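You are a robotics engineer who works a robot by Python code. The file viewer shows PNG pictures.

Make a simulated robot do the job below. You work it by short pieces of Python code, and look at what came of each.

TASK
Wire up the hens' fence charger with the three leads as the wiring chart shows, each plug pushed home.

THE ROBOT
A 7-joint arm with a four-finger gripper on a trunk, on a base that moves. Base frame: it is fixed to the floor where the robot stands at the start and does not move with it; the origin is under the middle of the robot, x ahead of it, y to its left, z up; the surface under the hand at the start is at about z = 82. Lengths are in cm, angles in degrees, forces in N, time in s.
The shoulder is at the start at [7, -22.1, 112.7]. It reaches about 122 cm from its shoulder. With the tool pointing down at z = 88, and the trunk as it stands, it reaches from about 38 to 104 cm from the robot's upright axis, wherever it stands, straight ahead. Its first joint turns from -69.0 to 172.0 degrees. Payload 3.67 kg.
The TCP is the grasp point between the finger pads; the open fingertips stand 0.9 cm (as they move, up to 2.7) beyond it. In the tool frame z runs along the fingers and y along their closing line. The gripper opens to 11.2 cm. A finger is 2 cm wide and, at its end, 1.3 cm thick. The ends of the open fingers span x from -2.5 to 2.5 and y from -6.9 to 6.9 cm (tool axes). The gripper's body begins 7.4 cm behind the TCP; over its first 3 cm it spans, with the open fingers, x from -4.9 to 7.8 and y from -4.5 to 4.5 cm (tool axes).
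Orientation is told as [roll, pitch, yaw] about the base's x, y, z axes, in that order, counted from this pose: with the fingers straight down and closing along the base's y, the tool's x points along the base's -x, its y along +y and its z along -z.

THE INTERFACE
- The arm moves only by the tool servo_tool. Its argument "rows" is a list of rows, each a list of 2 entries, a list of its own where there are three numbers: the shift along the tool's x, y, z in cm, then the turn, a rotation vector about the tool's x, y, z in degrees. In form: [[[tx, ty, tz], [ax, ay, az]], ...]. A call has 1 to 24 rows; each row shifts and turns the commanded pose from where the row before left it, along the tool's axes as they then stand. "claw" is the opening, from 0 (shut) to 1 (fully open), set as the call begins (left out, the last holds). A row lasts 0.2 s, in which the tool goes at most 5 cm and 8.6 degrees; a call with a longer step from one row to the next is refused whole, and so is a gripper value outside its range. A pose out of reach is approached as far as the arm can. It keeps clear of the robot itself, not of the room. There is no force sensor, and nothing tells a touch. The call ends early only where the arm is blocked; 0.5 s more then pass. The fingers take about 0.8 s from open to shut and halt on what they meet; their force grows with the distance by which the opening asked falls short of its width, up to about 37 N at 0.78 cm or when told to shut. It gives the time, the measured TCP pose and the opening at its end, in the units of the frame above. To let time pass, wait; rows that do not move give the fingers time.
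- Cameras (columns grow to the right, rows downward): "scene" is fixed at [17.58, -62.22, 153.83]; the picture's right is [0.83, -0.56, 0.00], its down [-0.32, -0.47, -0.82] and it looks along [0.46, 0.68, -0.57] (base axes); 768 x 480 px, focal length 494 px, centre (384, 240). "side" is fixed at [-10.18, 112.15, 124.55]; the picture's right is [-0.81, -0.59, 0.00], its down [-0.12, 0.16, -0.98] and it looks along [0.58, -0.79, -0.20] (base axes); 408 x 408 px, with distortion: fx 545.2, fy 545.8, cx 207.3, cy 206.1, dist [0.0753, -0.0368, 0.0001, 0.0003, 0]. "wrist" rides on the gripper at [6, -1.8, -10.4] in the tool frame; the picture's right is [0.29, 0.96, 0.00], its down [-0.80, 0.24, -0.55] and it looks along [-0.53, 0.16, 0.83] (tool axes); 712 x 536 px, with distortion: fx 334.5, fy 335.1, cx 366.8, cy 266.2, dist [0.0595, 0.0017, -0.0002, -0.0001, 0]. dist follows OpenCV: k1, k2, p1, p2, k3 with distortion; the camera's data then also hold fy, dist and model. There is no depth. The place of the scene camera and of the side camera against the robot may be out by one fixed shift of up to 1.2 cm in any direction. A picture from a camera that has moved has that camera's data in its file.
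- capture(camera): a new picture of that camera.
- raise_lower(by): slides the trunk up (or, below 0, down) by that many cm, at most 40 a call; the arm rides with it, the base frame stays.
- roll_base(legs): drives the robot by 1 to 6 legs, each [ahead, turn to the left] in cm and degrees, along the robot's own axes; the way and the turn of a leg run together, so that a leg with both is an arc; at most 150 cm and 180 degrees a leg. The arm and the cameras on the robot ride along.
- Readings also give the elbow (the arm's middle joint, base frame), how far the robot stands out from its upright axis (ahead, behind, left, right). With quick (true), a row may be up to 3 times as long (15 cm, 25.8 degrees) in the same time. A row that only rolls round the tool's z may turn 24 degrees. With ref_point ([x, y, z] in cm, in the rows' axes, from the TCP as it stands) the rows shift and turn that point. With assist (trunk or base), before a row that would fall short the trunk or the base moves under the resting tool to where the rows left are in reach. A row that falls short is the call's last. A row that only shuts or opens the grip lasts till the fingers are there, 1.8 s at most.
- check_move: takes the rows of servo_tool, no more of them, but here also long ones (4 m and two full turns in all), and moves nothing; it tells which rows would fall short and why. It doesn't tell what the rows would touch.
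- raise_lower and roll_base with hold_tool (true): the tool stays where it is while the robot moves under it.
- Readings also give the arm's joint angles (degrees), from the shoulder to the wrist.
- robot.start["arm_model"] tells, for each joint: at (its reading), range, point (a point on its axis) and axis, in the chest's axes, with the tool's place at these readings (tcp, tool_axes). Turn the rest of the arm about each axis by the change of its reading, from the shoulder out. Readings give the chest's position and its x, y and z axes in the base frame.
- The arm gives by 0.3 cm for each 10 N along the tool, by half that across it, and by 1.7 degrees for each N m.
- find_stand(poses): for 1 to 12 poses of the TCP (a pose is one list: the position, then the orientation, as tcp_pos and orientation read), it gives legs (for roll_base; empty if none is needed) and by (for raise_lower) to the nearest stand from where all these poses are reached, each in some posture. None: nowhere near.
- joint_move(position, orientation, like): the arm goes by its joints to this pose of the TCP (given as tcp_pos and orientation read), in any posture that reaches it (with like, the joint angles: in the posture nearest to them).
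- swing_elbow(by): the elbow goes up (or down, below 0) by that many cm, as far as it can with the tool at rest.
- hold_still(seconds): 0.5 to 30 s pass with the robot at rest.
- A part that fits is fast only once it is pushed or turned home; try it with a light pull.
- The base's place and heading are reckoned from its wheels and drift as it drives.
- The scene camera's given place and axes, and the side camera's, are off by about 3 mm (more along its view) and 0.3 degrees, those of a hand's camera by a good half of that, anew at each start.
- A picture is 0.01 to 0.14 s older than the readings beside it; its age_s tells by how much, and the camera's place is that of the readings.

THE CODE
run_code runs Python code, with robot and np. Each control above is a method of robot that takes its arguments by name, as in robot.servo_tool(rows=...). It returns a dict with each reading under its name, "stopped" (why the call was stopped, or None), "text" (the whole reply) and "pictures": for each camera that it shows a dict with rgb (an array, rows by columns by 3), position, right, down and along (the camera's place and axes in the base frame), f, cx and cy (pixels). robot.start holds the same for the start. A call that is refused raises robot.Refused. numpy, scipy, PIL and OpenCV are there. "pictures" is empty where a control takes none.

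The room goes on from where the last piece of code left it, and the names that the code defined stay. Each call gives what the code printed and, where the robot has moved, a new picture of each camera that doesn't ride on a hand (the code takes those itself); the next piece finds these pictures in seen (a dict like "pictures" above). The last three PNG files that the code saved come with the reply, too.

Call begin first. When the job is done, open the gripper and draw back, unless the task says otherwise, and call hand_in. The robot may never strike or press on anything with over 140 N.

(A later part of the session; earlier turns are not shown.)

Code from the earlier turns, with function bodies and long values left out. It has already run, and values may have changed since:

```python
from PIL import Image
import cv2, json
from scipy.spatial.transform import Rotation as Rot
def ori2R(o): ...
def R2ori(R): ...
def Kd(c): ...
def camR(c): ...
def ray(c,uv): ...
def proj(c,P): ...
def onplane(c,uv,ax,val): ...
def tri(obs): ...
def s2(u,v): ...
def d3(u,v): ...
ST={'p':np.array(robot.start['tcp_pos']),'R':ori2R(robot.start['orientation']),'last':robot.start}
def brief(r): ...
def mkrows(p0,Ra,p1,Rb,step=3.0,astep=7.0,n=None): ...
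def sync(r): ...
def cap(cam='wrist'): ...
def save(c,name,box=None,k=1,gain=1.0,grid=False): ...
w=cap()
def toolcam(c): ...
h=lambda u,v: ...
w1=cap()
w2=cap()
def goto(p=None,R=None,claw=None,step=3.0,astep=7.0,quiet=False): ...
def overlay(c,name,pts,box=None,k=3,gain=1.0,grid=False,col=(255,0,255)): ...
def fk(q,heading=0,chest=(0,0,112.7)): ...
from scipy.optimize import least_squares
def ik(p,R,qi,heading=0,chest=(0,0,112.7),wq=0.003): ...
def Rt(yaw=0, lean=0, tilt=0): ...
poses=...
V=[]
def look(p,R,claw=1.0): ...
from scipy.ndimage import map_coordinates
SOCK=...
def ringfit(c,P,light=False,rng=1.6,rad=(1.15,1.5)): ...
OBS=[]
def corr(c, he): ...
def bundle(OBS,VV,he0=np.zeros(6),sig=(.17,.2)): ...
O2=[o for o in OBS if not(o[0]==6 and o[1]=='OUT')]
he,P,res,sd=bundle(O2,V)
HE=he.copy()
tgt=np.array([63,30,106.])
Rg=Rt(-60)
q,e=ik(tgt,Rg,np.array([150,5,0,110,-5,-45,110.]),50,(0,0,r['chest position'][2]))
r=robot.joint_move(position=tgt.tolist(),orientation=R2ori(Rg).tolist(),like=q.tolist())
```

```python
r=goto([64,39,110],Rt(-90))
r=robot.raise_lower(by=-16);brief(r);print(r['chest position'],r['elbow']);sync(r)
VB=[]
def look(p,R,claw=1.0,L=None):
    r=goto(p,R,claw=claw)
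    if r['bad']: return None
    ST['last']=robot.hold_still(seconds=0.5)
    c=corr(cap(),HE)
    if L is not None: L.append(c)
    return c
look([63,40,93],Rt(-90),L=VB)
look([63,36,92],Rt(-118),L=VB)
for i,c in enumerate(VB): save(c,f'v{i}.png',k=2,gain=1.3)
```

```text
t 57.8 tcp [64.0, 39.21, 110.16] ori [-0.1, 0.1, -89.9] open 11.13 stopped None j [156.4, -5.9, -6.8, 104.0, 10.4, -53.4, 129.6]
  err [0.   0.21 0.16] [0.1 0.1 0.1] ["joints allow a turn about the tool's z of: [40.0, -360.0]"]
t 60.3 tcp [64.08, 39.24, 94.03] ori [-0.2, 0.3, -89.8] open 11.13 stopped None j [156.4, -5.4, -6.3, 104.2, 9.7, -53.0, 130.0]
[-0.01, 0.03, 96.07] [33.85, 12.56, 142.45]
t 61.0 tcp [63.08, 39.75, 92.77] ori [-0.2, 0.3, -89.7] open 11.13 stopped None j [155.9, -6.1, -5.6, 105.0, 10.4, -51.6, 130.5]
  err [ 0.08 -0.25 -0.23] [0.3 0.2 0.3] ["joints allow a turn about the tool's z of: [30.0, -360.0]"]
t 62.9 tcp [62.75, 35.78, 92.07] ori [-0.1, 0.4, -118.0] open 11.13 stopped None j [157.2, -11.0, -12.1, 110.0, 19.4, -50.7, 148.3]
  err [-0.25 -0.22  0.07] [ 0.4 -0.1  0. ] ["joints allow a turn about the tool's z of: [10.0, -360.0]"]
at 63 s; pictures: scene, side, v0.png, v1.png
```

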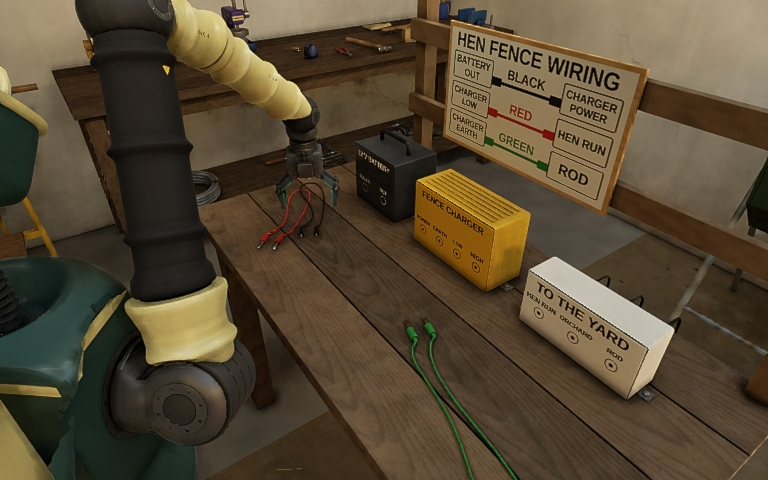

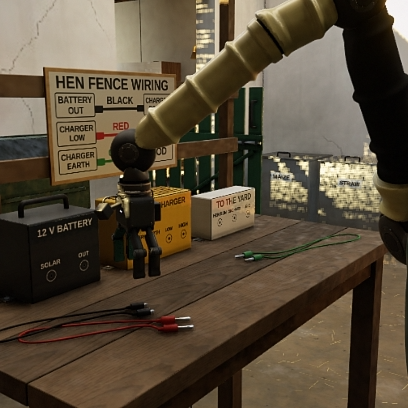

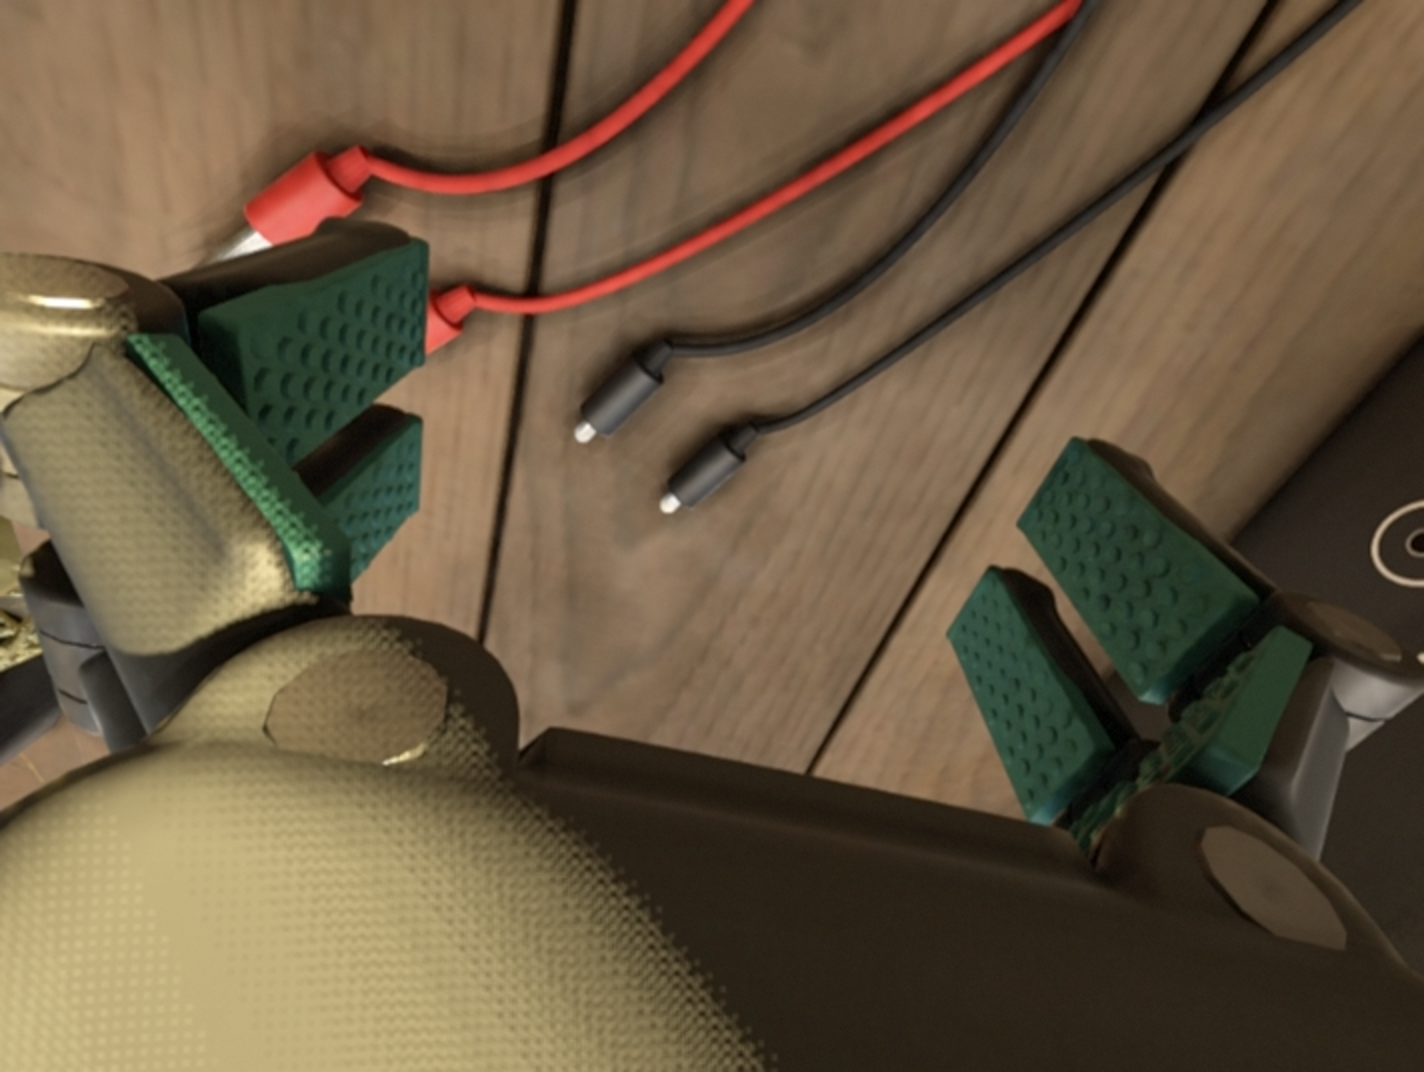

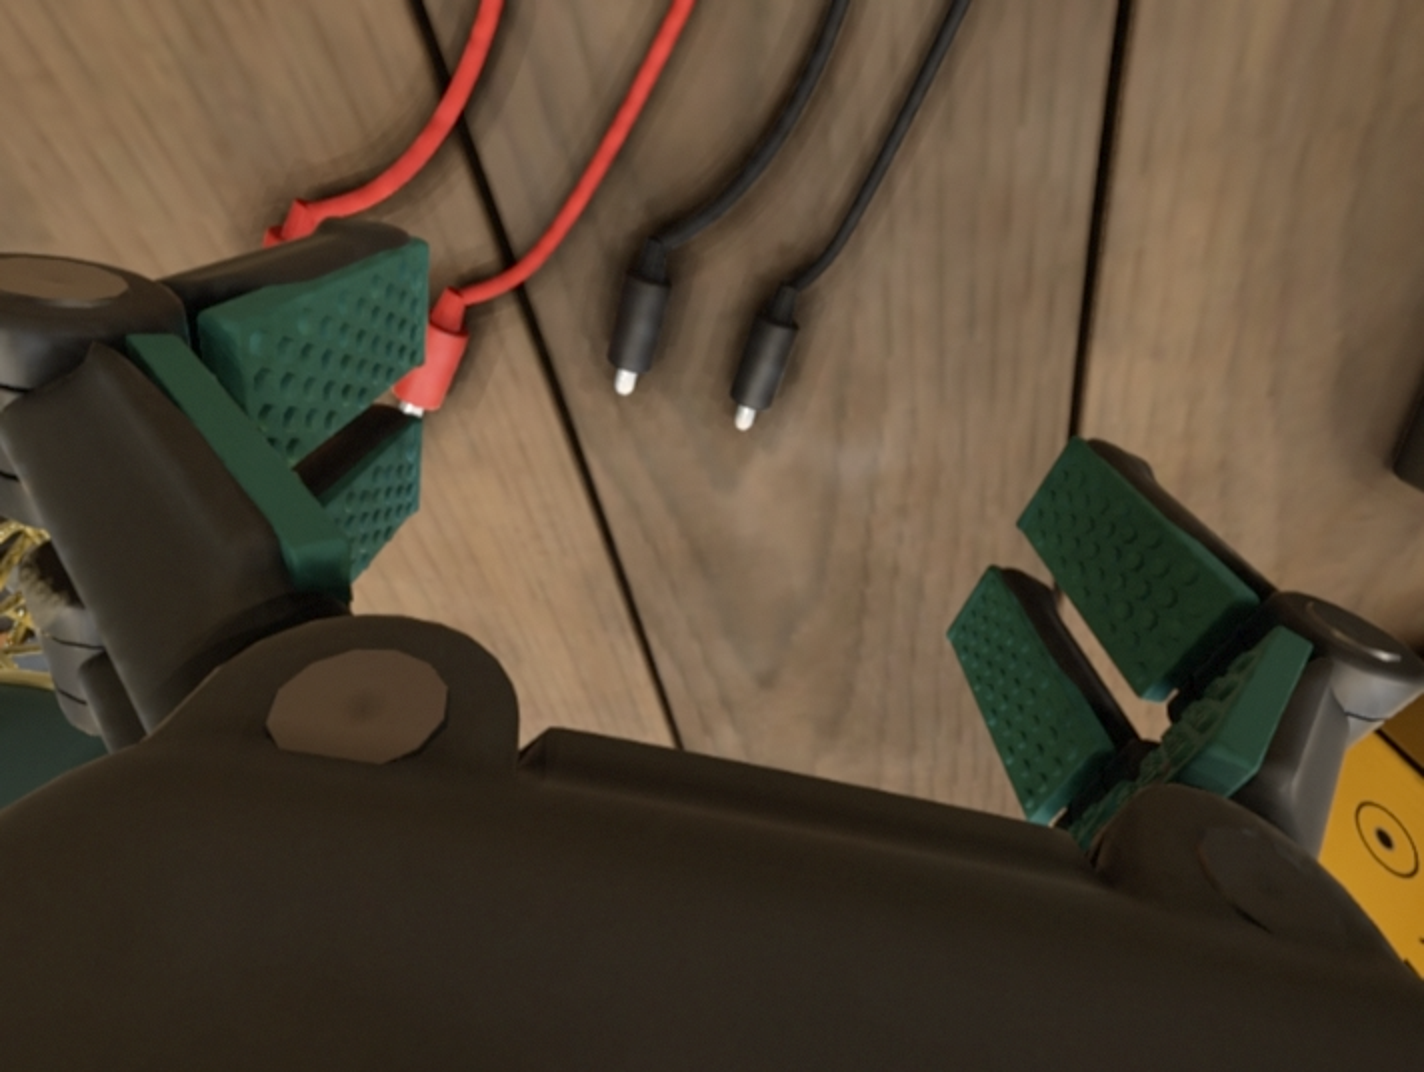

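```python
look([68,43,91],Rt(-118,0,15),L=VB)
def ortho(c,O,ex,ey,half=(5,5),ppc=50):
    nx,ny=int(2*half[0]*ppc),int(2*half[1]*ppc)
    a=(np.arange(nx)+.5)/ppc-half[0];b=half[1]-(np.arange(ny)+.5)/ppc
    A,B=np.meshgrid(a,b);Q=np.array(O)+A.reshape(-1,1)*np.array(ex)+B.reshape(-1,1)*np.array(ey)
    X=(Q-np.array(c['position']))@camR(c).T;K,d=Kd(c)
    x=X[:,0]/X[:,2];y=X[:,1]/X[:,2];r2=x*x+y*y;f=1+d[0]*r2+d[1]*r2*r2
    xd=x*f+2*d[2]*x*y+d[3]*(r2+2*x*x);yd=y*f+d[2]*(r2+2*y*y)+2*d[3]*x*y
    u=(K[0,0]*xd+K[0,2]).reshape(ny,nx).astype(np.float32);v=(K[1,1]*yd+K[1,2]).reshape(ny,nx).astype(np.float32)
    return cv2.remap(c['rgb'],u,v,cv2.INTER_CUBIC)
from PIL import ImageDraw
def gridimg(a,half,ppc,org=(0,0),gain=1.5,lines=True):
    im=Image.fromarray((255*(a/255.)**(1/gain)).astype(np.uint8));d=ImageDraw.Draw(im,'RGBA')
    for g in range(int(np.ceil(org[0]-half[0])),int(org[0]+half[0])+1):
        x=(g-org[0]+half[0])*ppc;d.line([(x,0),(x,im.height if lines else 8)],fill=(0,255,255,70));d.text((x+2,2),str(g),fill=(0,255,255))
    for g in range(int(np.ceil(org[1]-half[1])),int(org[1]+half[1])+1):
        y=(half[1]-(g-org[1]))*ppc;d.line([(0,y),(im.width if lines else 8,y)],fill=(0,255,255,70));d.text((2,y+2),str(g),fill=(0,255,255))
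    return im
def hcat(ims,name):
    W=sum(i.width for i in ims);o=Image.new('RGB',(W,max(i.height for i in ims)));x=0
    for i in ims:o.paste(i,(x,0));x+=i.width
    o.save(name)
def top(cs,x,y,z,name,half=(5,5),ppc=50):
    hcat([gridimg(ortho(c,(x,y,z),(1,0,0),(0,1,0),half,ppc),half,ppc,(x,y)) for c in cs],name)
from scipy.ndimage import gaussian_filter
def tableh(c1,c2,x,y,half=(2.5,2.5)):
    out=[]
    for z in np.arange(81.2,83,.05):
        A=[ortho(c,(x,y,z),(1,0,0),(0,1,0),half,20).astype(float).mean(2) for c in(c1,c2)]
        A=[gaussian_filter(a,1.5)-gaussian_filter(a,8) for a in A]
        out.append((np.corrcoef(A[0].ravel(),A[1].ravel())[0,1],z))
    return np.round(max(out),2)
for a,b in((0,1),(1,2),(0,2)): print(tableh(VB[a],VB[b],62,29),tableh(VB[a],VB[b],67,31))
top(VB,62,36,82.6,'t.png')
```

```text
t 64.8 tcp [67.76, 42.95, 90.72] ori [-0.1, -15.0, -117.8] open 11.13 stopped None j [142.7, -12.4, -14.9, 88.3, 14.4, -72.1, 154.3]
  err [-0.24 -0.05 -0.28] [0.05 0.09 0.17] ["joints allow a turn about the tool's z of: [10.0, -360.0]"]
[ 0.97 82.5 ] [ 0.94 82.25]
[ 0.78 81.75] [ 0.79 81.5 ]
[ 0.96 81.65] [ 0.94 81.65]
at 65 s; pictures: scene, side, t.png
```

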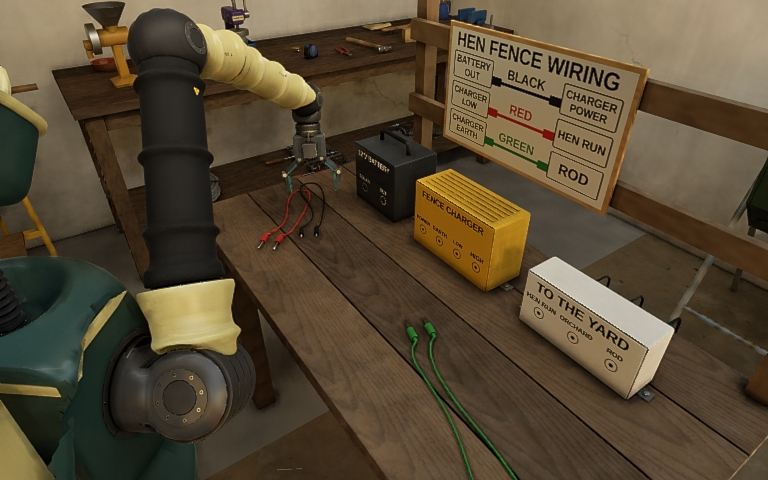

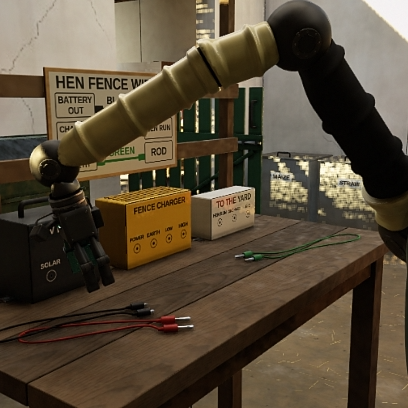

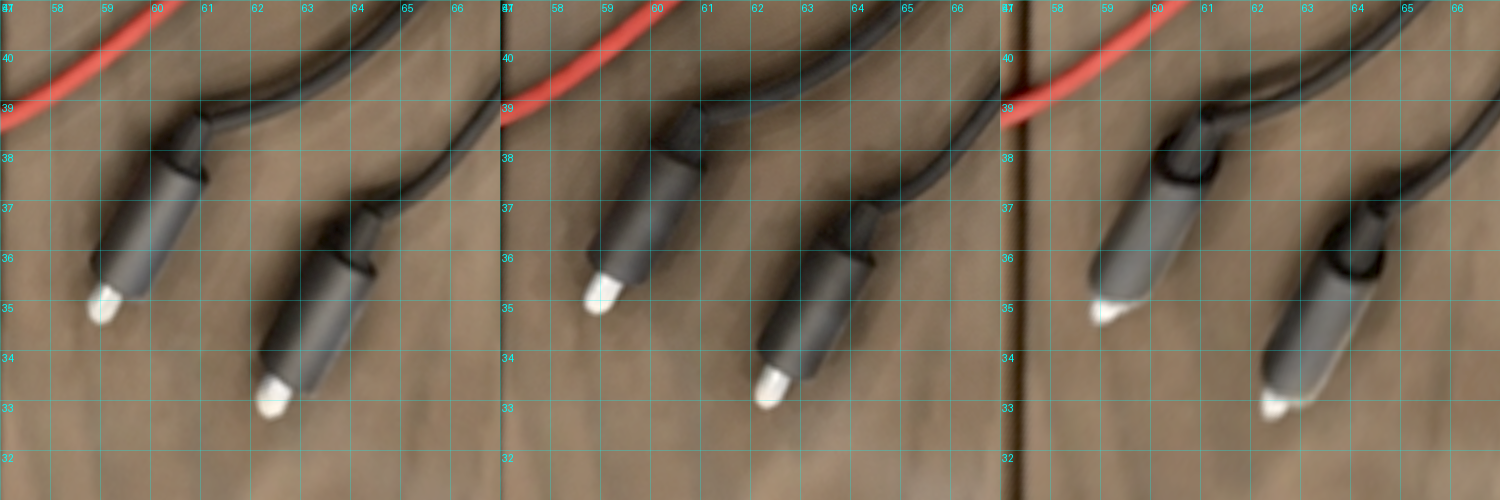

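```python
r=goto([66,30,90],Rt(-119),claw=0.2)
r=goto([66,30,85.5],step=1.5)
log=[]
for z in np.arange(85.3,84.05,-0.1):
    r=goto([66,30,z],quiet=True)
    c=cap()
    print(round(z,2),r['tcp_pos'],r['orientation'],r['opening'],np.round(c['position'],3),r['clock'])
    log.append((z,r['tcp_pos'][2],c))
    if len(log)>3 and (r['tcp_pos'][2]-z)-(log[0][1]-log[0][0])>0.22: break
r=goto([66,30,87])
```

```text
t 66.7 tcp [65.89, 30.07, 90.17] ori [0.0, 0.1, -119.0] open 2.27 stopped None j [157.0, -7.3, -16.1, 113.2, 17.5, -47.5, 144.5]
  err [-0.11  0.07  0.17] [ 0.09 -0.05  0.  ] ["joints allow a turn about the tool's z of: [30.0, -360.0]"]
t 67.7 tcp [66.2, 30.02, 85.63] ori [0.0, 0.0, -118.9] open 2.27 stopped None j [153.6, -6.1, -15.2, 114.5, 17.8, -42.6, 144.2]
  err [0.2  0.02 0.13] [0.  0.  0.1] ["joints allow a turn about the tool's z of: [30.0, -360.0]"]
85.3 [66.16, 29.92, 85.41] [0.0, 0.0, -118.9] 2.27 [67.42 35.94 95.72] 68.2
85.2 [66.1, 29.83, 85.33] [0.0, 0.0, -118.9] 2.27 [67.47 36.04 95.72] 68.7
85.1 [66.09, 29.88, 85.25] [0.0, 0.0, -118.9] 2.27 [67.28 36.   95.65] 69.1
85.0 [66.03, 30.02, 85.16] [0.0, 0.0, -118.9] 2.27 [67.39 36.06 95.4 ] 69.5
84.9 [65.89, 29.98, 84.88] [0.0, 0.0, -118.9] 2.27 [67.28 36.1  95.39] 70.1
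84.8 [65.89, 29.97, 84.9] [0.0, 0.0, -118.9] 2.27 [67.28 36.09 95.4 ] 70.4
84.7 [65.89, 29.79, 84.68] [0.0, 0.1, -118.9] 2.27 [67.22 35.85 95.15] 70.9
84.6 [65.89, 29.8, 84.68] [0.0, 0.1, -118.9] 2.27 [67.21 35.85 95.15] 71.2
84.5 [65.93, 29.83, 84.67] [0.0, 0.1, -118.9] 2.25 [67.25 35.88 95.15] 71.7
84.4 [65.93, 29.83, 84.67] [0.0, 0.1, -118.9] 2.25 [67.25 35.88 95.15] 72.1
84.3 [65.93, 29.83, 84.67] [0.0, 0.1, -118.9] 2.25 [67.26 35.88 95.15] 72.4
t 73.2 tcp [66.07, 29.98, 87.04] ori [0.0, 0.0, -118.9] open 2.29 stopped None j [154.6, -6.7, -15.6, 114.0, 18.1, -44.3, 144.1]
  err [ 0.07 -0.02  0.04] [0.  0.  0.1] ["joints allow a turn about the tool's z of: [30.0, -360.0]"]
at 73 s; pictures: scene, side
```

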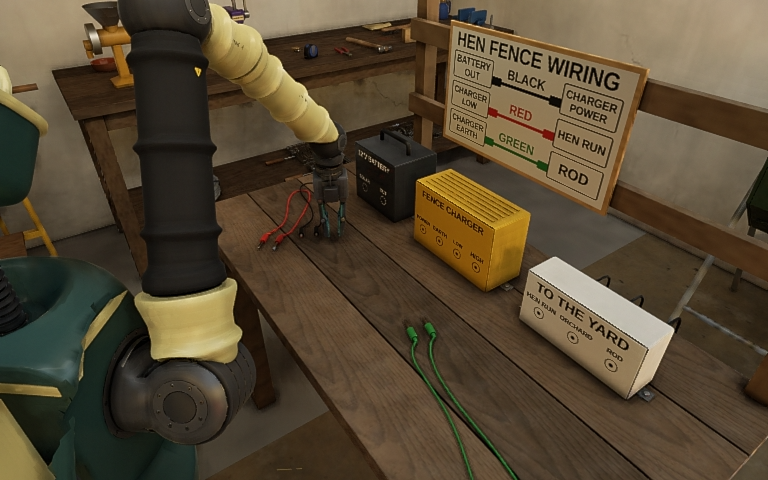

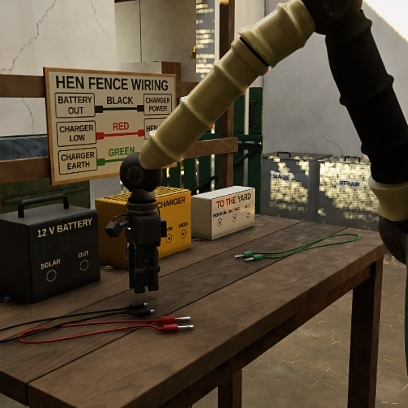

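```python
allc=V+[l[2] for l in log[:7]]+[w,w1,w2]
MP=np.mean([toolcam(c)['position'] for c in allc],0);print(MP,np.std([toolcam(c)['position'] for c in allc],0))
MR=Rot.from_matrix([camR(toolcam(c)) for c in allc]).mean().as_matrix();print(np.round(MR,4).tolist())
ERR=[]
_sync=sync
def sync(r):
    _sync(r);ERR.clear()
def camat(c,p,R):
    d=dict(c);d['position']=p+R@MP;d['right'],d['down'],d['along']=MR@R.T;d['tp']=p;d['tR']=R
    return corr(d,HE)
def shot(hold=0.5):
    if hold: ST['last']=robot.hold_still(seconds=hold)
    c=cap();c['raw']=corr(c,HE)
    e=(c['tp']+np.array(c['position'])-c['tR']@MP)/2-ST['p']
    ea=np.degrees(Rot.from_matrix(c['tR']@ST['R'].T).as_rotvec());ERR.append(np.r_[e,ea])
    d=camat(c,ST['p'].copy(),ST['R'].copy());d['err']=np.r_[e,ea]
    return d
def look(p,R,claw=None,L=None,**k):
    r=goto(p,R,claw=claw,**k)
    if r['bad']: return None
    c=shot()
    if L is not None: L.append(c)
    return c
VB=[]
look([66,30,90],Rt(-119),claw=.4,L=VB,quiet=True)
look([62,33,90],Rt(-119),L=VB,quiet=True)
look([66,39,90],Rt(-119),L=VB,quiet=True)
look([64.3,36.5,88],Rt(-119),L=VB,quiet=True)
print(np.array(ERR))
top(VB[1:],62,36,82.6,'t.png')
save(VB[-1],'w.png',k=2,gain=1.3)
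```

```text
[  5.97  -1.83 -10.42] [0.08 0.07 0.09]
[[0.2879, 0.9576, -0.0001], [-0.7971, 0.2396, -0.5543], [-0.5308, 0.1596, 0.8323]]
[[-0.01 -0.25  0.11  0.09 -0.05  0.1 ]
 [-0.36 -0.16  0.03  0.09 -0.05  0.1 ]
 [-0.11  0.04 -0.17  0.09 -0.05  0.1 ]
 [ 0.13 -0.14 -0.14  0.09 -0.05  0.1 ]]
at 79 s; pictures: scene, side, t.png, w.png
```

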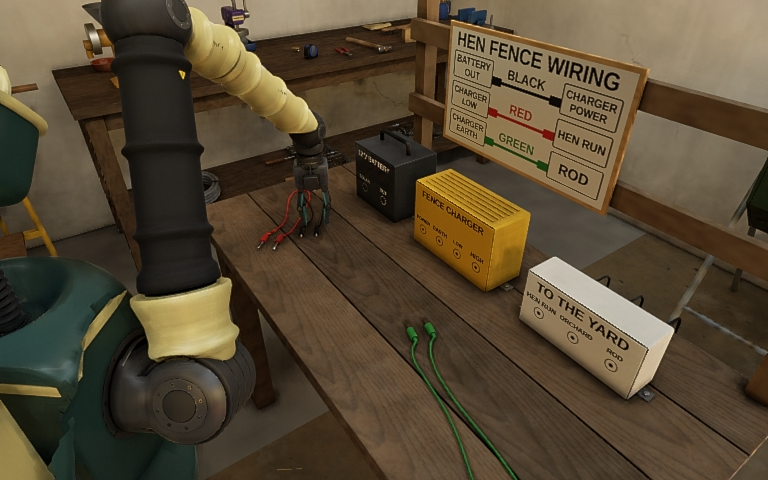

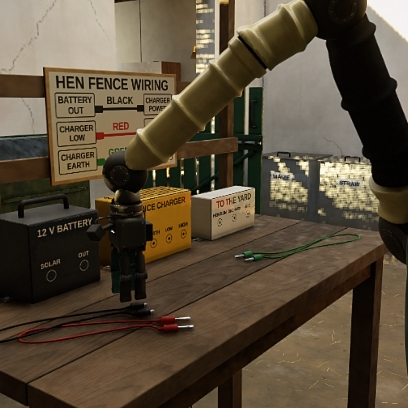

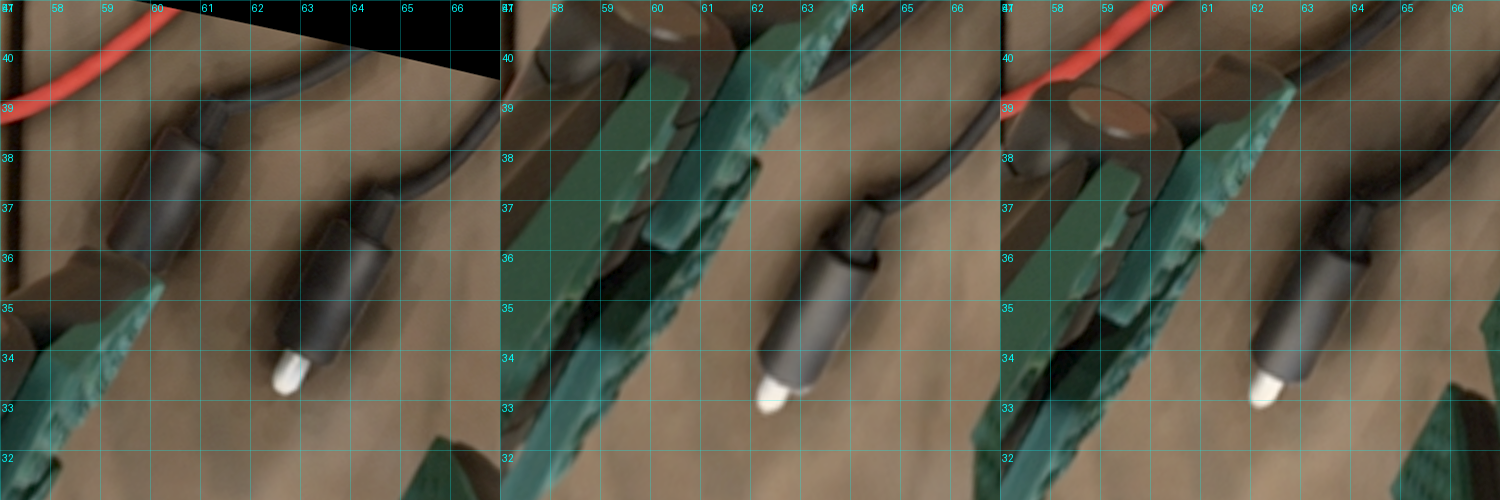

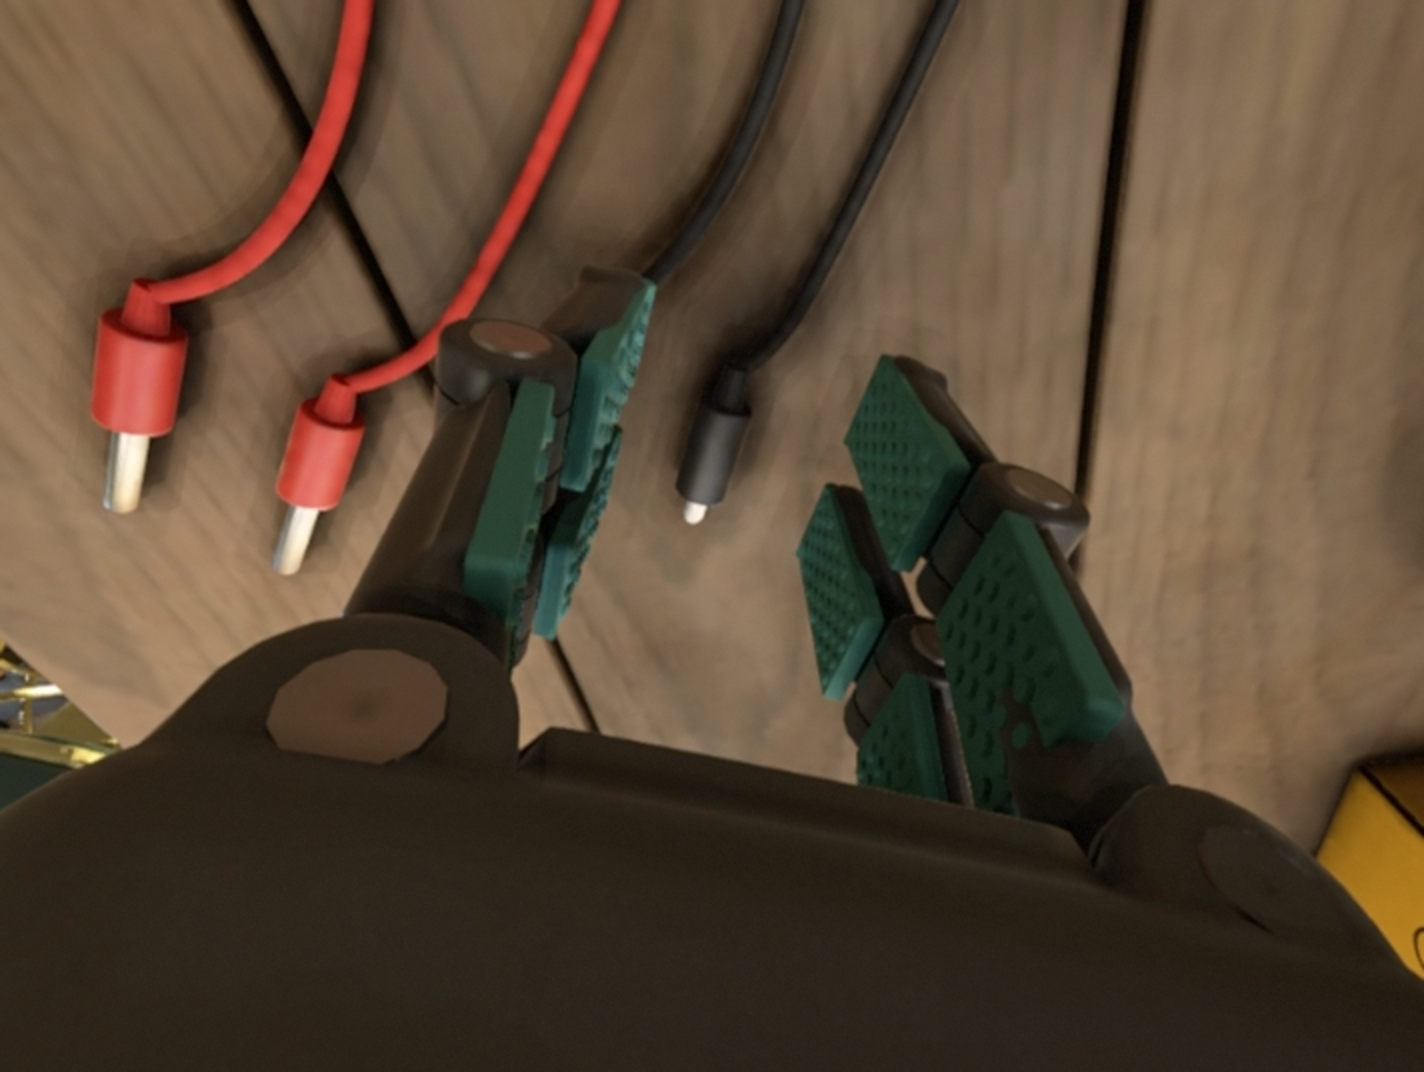

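```python
def tipc(c,x,y,z=82.6):
    a=ortho(c,(x,y,z),(1,0,0),(0,1,0),(1.2,1.2),50).astype(float).min(2)
    m=a>150;yy,xx=np.nonzero(m);X=x-1.2+(xx+.5)/50;Y=y+1.2-(yy+.5)/50
    d=np.array([np.cos(np.radians(-119)),np.sin(np.radians(-119))]);s_=X*d[0]+Y*d[1];k=s_>s_.max()-.3
    return np.array([X[k].mean(),Y[k].mean()])
for c in VB[1:]:
    rd=camat(c,c['raw']['tp'],c['raw']['tR'])
    print('cmd',tipc(c,62.4,33),'cam',tipc(c['raw'],62.4,33),'tcp',tipc(rd,62.4,33))
for i in range(6):
    r=robot.hold_still(seconds=0.5);ST['last']=r;c=cap();print(r['tcp_pos'],c['position'],r['chest position'],tipc(camat(c,ST['p'],ST['R']),62.4,33))
```

```text
cmd [62.72 33.31] cam [62.38 33.14] tcp [62.33 33.12]
cmd [62.37 32.95] cam [62.33 33.13] tcp [62.31 33.05]
cmd [62.22 33.04] cam [62.35 33.06] tcp [62.41 32.92]
[64.46, 36.33, 87.95] [65.68 42.49 98.22] [0.03, 0.0, 95.97] [62.22 33.04]
[64.46, 36.34, 87.95] [65.68 42.49 98.22] [0.03, 0.0, 95.97] [62.22 33.04]
[64.46, 36.34, 87.95] [65.68 42.49 98.22] [0.03, 0.0, 95.97] [62.23 33.04]
[64.46, 36.34, 87.95] [65.68 42.49 98.22] [0.03, 0.0, 95.97] [62.23 33.04]
[64.46, 36.34, 87.95] [65.68 42.49 98.22] [0.03, 0.0, 95.97] [62.23 33.04]
[64.46, 36.34, 87.95] [65.68 42.49 98.22] [0.03, 0.0, 95.97] [62.22 33.03]
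at 82 s; pictures: scene, side
```

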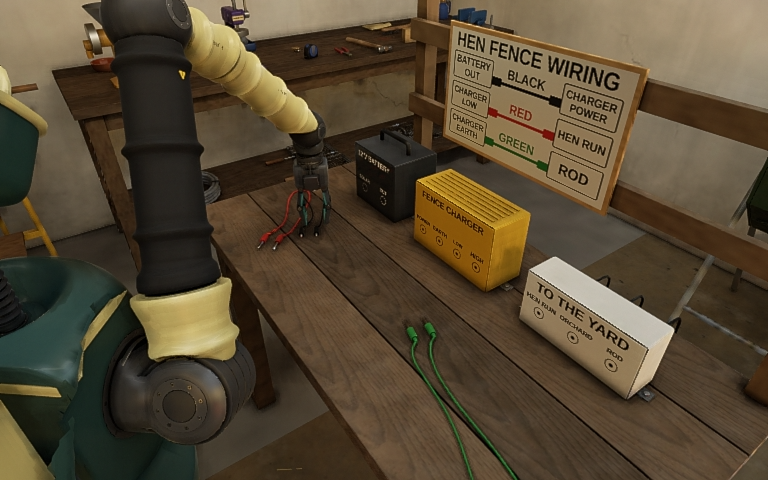

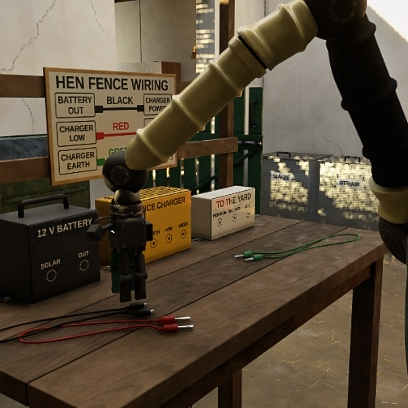

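```python
def shot(hold=0.5):
    if hold: ST['last']=robot.hold_still(seconds=hold)
    c=cap()
    Rc=camR(c).T@MR   # tool rotation from the camera's axes
    R=Rot.from_matrix([Rc,c['tR']]).mean().as_matrix()
    p=.5*c['tp']+.5*(np.array(c['position'])-R@MP)
    d=camat(c,p,R);d['open']=ST['last']['opening'];return d
def servo(p,R,tol=0.07,it=4,claw=None,ax=(1,1,1),**k):
    p=np.array(p,float)
    r=goto(p,R,claw=claw,quiet=True,**k)
    if r['bad']: return None
    for i in range(it):
        c=shot(0);e=(p-c['tp'])*np.array(ax);ea=Rot.from_matrix(R@c['tR'].T).as_rotvec()
        if np.abs(e).max()<tol and np.degrees(np.abs(ea).max())<.35: break
        if np.abs(e).max()>.7: print('large error',e);break
        r=goto(ST['p']+.8*e,Rot.from_rotvec(.7*ea).as_matrix()@ST['R'],quiet=True)
        if r['bad']: return None
    c=shot(0.5);print('servo: at',c['tp'],'err',c['tp']-p,np.degrees(Rot.from_matrix(c['tR']@R.T).as_rotvec()),'open',c['open'],'j',ST['last']['joint angles'])
    return c
def dirv(yaw): return np.array([np.cos(np.radians(yaw)),np.sin(np.radians(yaw)),0])
def plan(cs,T,yaw,op,z=82.6,name='t.png',half=(4.5,6),ppc=55):
    d=dirv(yaw);rt=dirv(yaw-90);ims=[]
    for c in cs:
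        im=gridimg(ortho(c,(T[0],T[1],z),rt,d,half,ppc),half,ppc);dr=ImageDraw.Draw(im)
        f=lambda a,b:((a+half[0])*ppc,(half[1]-b)*ppc)
        for sx in(-1,1):
            for sy in(-1,1):
                dr.polygon([f(sx*op/2,sy*.5),f(sx*(op/2+1.3),sy*.5),f(sx*(op/2+1.3),sy*2.5),f(sx*op/2,sy*2.5)],outline=(255,255,0))
        ims.append(im)
    hcat(ims,name)
plan([c['raw'] for c in VB[1:]],(64.45,36.76),-119,3.0)
```

```text
at 82 s; pictures: t.png
```

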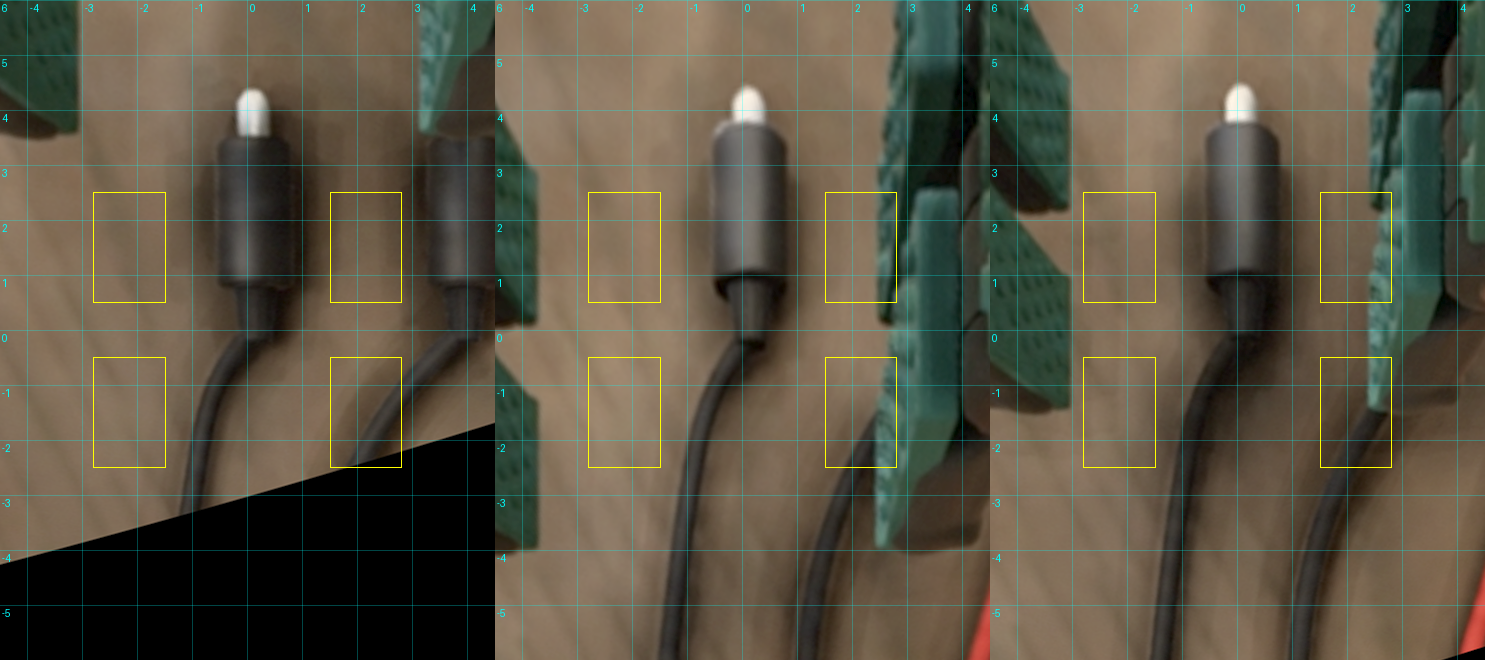

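```python
yaw=-119;d=dirv(yaw);rt=dirv(yaw-90)
T=np.array([64.45,36.76,84.82])+0.1*rt
c=servo(T+1.8*d-0.15*rt+[0,0,1.8],Rt(yaw),claw=0.235)
c=servo(T+1.8*d-0.15*rt,Rt(yaw),step=1)
c1=servo(T-0.1*rt,Rt(yaw),step=0.6)
plan([c,c1],T,yaw,2.6)
save(c1,'w.png',(220,100,520,380),4,1.4)
```

```text
servo: at [63.6  35.17 86.48] err [-0.02  0.01 -0.14] [-0.01  0.07 -0.39] open 2.68 j [153.2, -10.1, -12.1, 111.7, 20.4, -45.3, 148.1]
servo: at [63.59 35.15 84.78] err [-0.03 -0.01 -0.04] [-0.04 -0.09  0.02] open 2.65 j [151.8, -9.8, -11.9, 112.0, 20.8, -43.4, 147.3]
servo: at [64.43 36.73 84.75] err [-0.02 -0.03 -0.07] [ 0.01 -0.01  0.08] open 2.63 j [150.3, -10.1, -12.0, 109.6, 21.0, -44.5, 147.8]
at 89 s; pictures: scene, side, t.png, w.png
```

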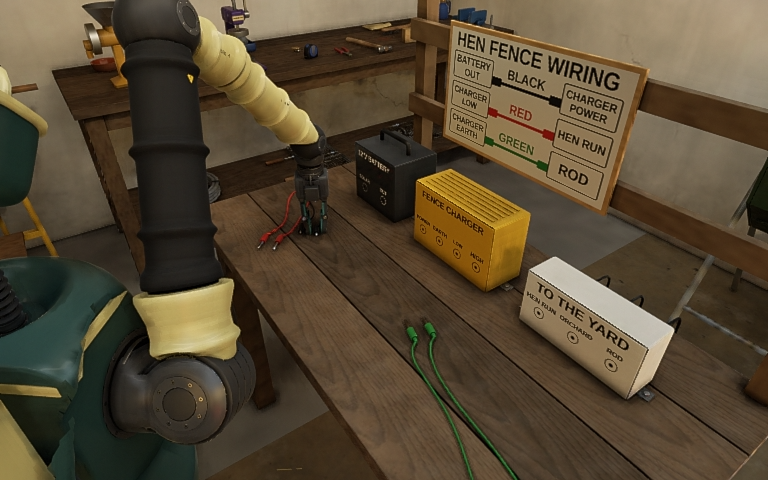

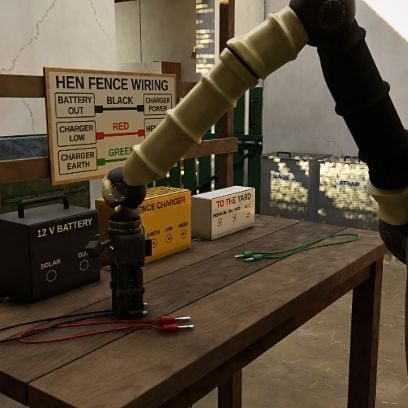

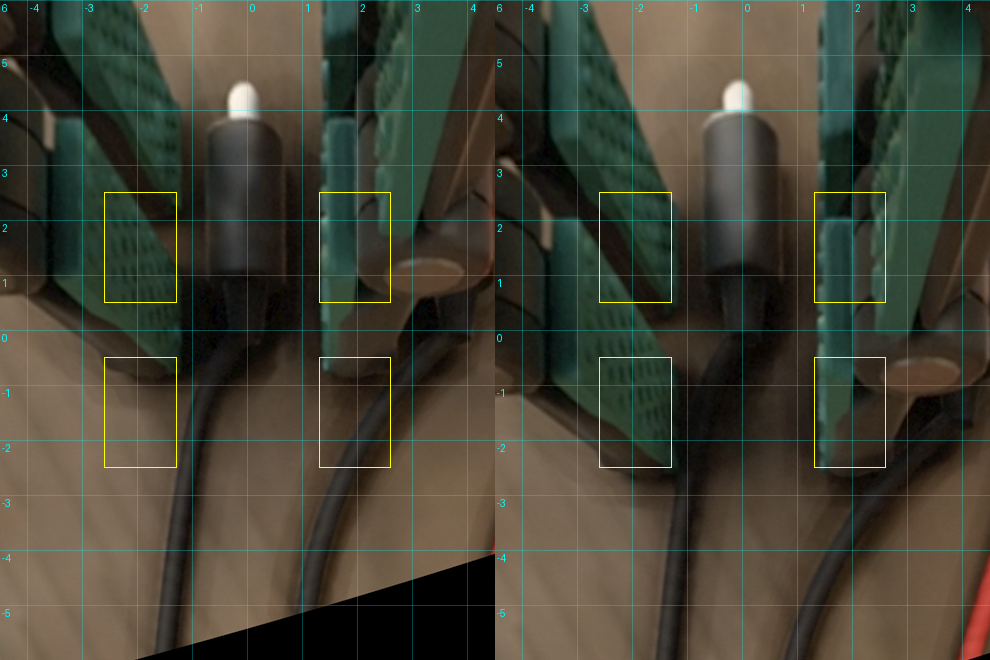

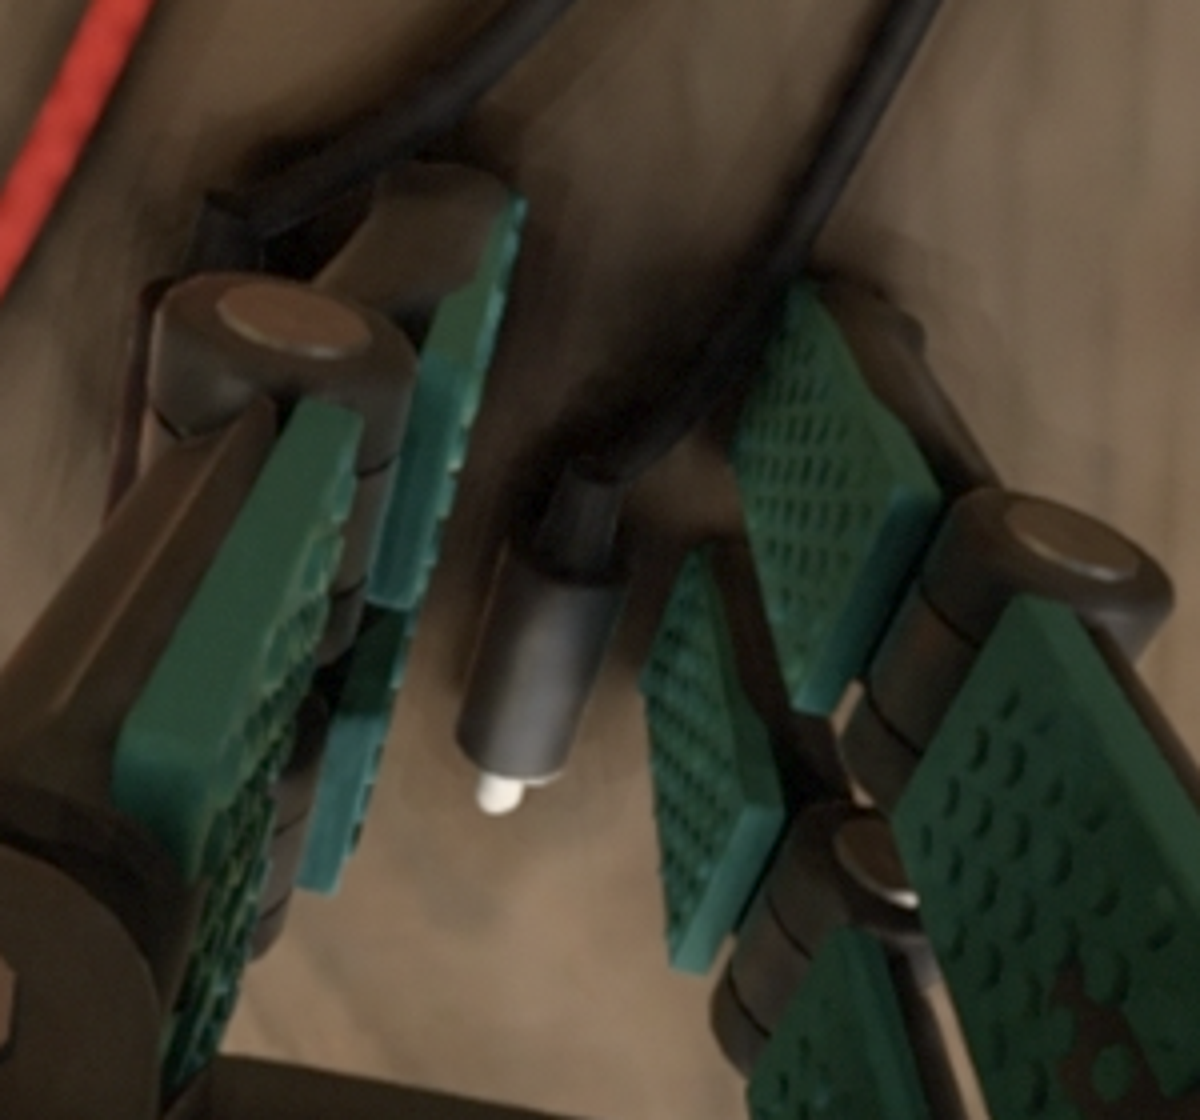

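```python
def grip(v,n=1):
    r=robot.servo_tool(rows=[[[0,0,0],[0,0,0]]]*n,claw=v);ST['last']=r;return r
r=grip(0.15);brief(r)
r=grip(0.0);brief(r)
ca=shot(0.5)
r=goto(ST['p']+[0,0,3],step=1)
cb=shot(0.5)
hcat([save(c,'w.png',(280,130,440,380),4,1.4,20) for c in(ca,cb)],'w.png')
```

```text
t 89.1 tcp [64.39, 36.7, 84.69] ori [0.1, 0.0, -119.0] open 1.62 stopped None j [150.3, -10.0, -12.0, 109.6, 21.0, -44.5, 147.8]
t 89.7 tcp [64.5, 36.85, 84.66] ori [0.1, 0.0, -119.0] open 1.41 stopped None j [150.3, -10.0, -12.0, 109.5, 21.0, -44.5, 147.7]
t 91.3 tcp [64.48, 36.5, 87.76] ori [0.1, 0.0, -119.0] open 1.41 stopped None j [152.6, -10.2, -12.2, 108.9, 20.0, -47.4, 148.5]
  err [ 0.03 -0.26 -0.06] [-0.05 -0.09  0.  ] ["joints allow a turn about the tool's z of: [20.0, -360.0]"]
at 92 s; pictures: scene, side, w.png
```

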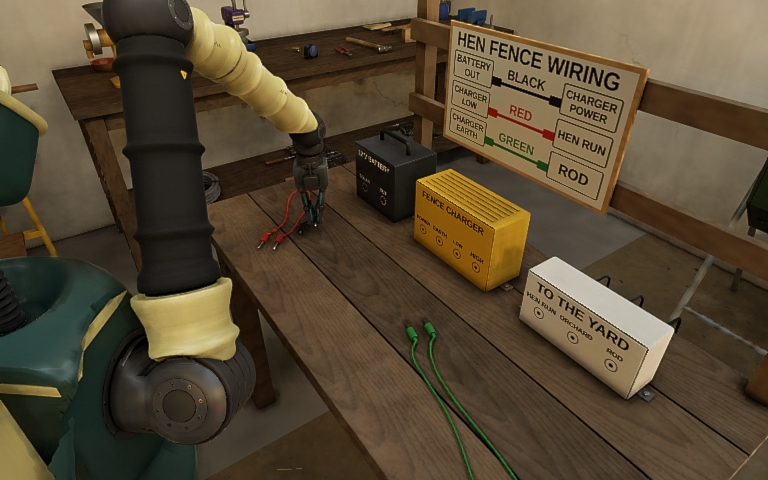

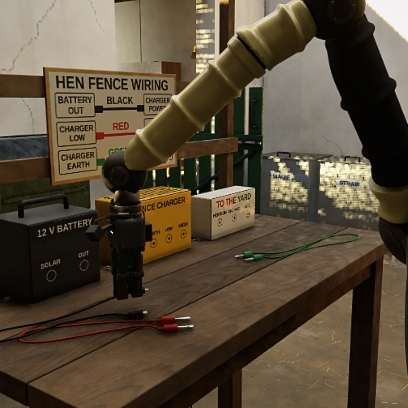

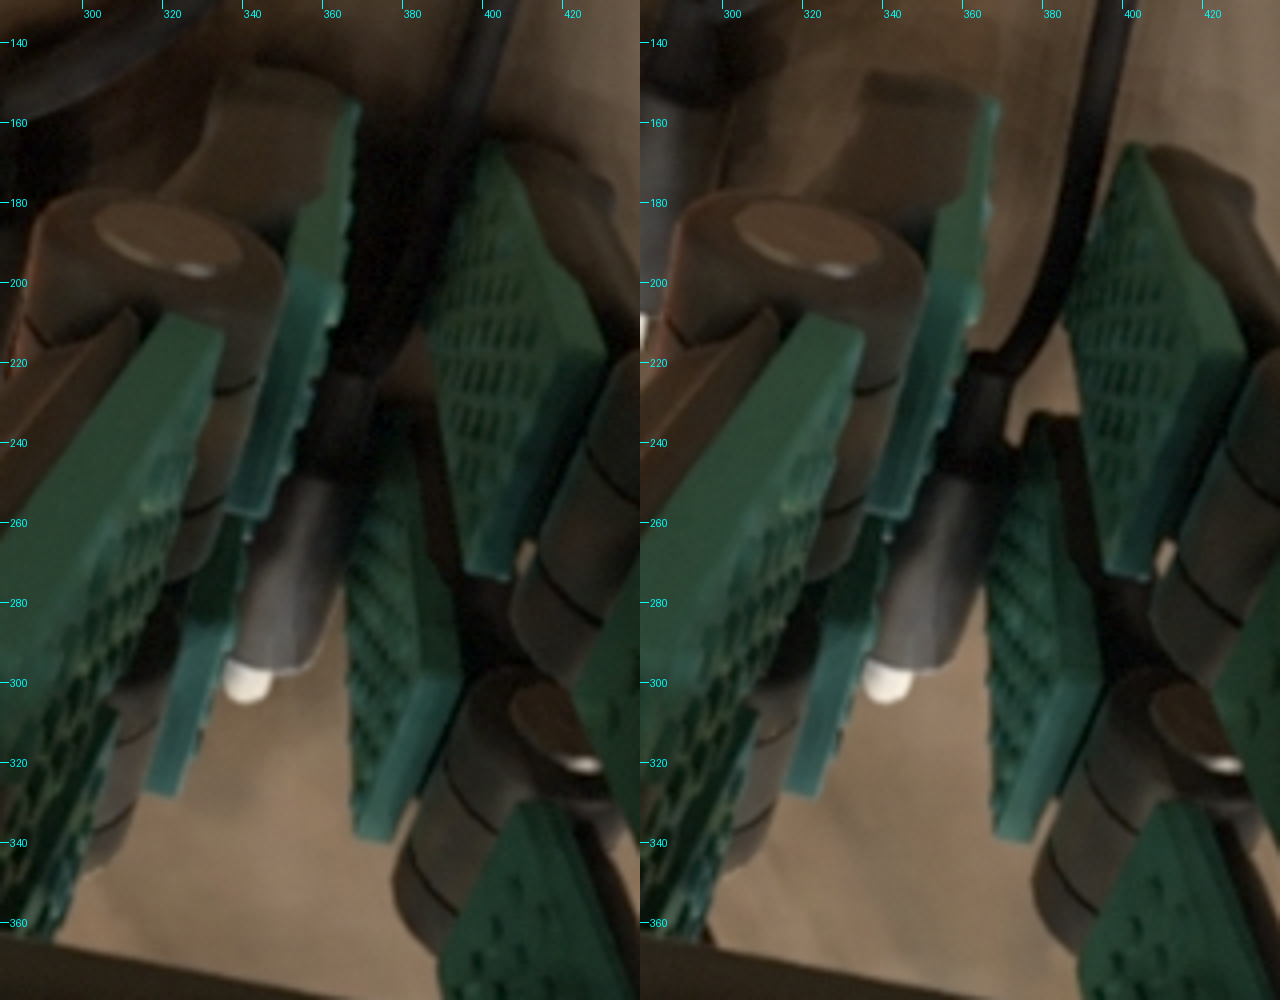

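```python
tc=toolcam(cb)
tipT=onplane(tc,(341.5,299.3),2,2.05);print('ball centre in tool',tipT,'rear',onplane(tc,(366,222),2,2.05))
PY=-0.6
def pose_for(S,ball,gap,lean,tilt=0,Rp=None):
    # ball centre 'gap' before the panel
    R=Rt(PY,lean,tilt)
    return S-gap*dirv(PY)-R@ball,R
r=goto(ST['p']+[0,0,5],step=2)
r=goto([69,33,93],Rt(-60),step=2,astep=6)
r=goto([72,31,91],Rt(PY,-20),step=2,astep=6)
pp,R=pose_for(SOCK['OUT'],tipT,2.5,-43)
c=servo(pp,R,step=1.5,astep=5)
overlay(c,'w.png',[SOCK['OUT'],c['tp']+c['tR']@tipT],(260,200,420,380),6,1.5,20)
```

```text
ball centre in tool [-4.22 -0.14  2.05] rear [ 0.01 -0.19  2.05]
t 92.8 tcp [64.35, 36.67, 92.95] ori [0.1, 0.0, -119.0] open 1.36 stopped None j [155.9, -11.1, -13.3, 106.9, 19.4, -53.0, 148.8]
  err [-0.1  -0.09  0.13] [-0.05 -0.09  0.  ] ["joints allow a turn about the tool's z of: [10.0, -360.0]"]
t 95.2 tcp [69.04, 33.17, 93.08] ori [-0.1, 0.1, -60.2] open 1.41 stopped None j [157.5, 5.6, -5.7, 105.7, -3.7, -51.4, 104.8]
  err [0.04 0.17 0.08] [ 0.04  0.14 -0.2 ] ["joints allow a turn about the tool's z of: [90.0, -320.0]"]
t 97.8 tcp [72.08, 31.02, 91.04] ori [20.0, -0.1, -0.4] open 1.41 stopped None j [161.8, 32.0, 2.9, 112.2, -26.6, -37.3, 58.5]
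  err [0.08 0.02 0.04] [-0.  -0.1  0.2] ["joints allow a turn about the tool's z of: [180.0, -260.0]"]
servo: at [75.9  30.22 88.62] err [ 0.01 -0.11  0.04] [-0.04 -0.13  0.14] open 1.41 j [163.4, 50.6, 2.2, 114.9, -28.8, -21.7, 49.1]
at 100 s; pictures: scene, side, w.png
```

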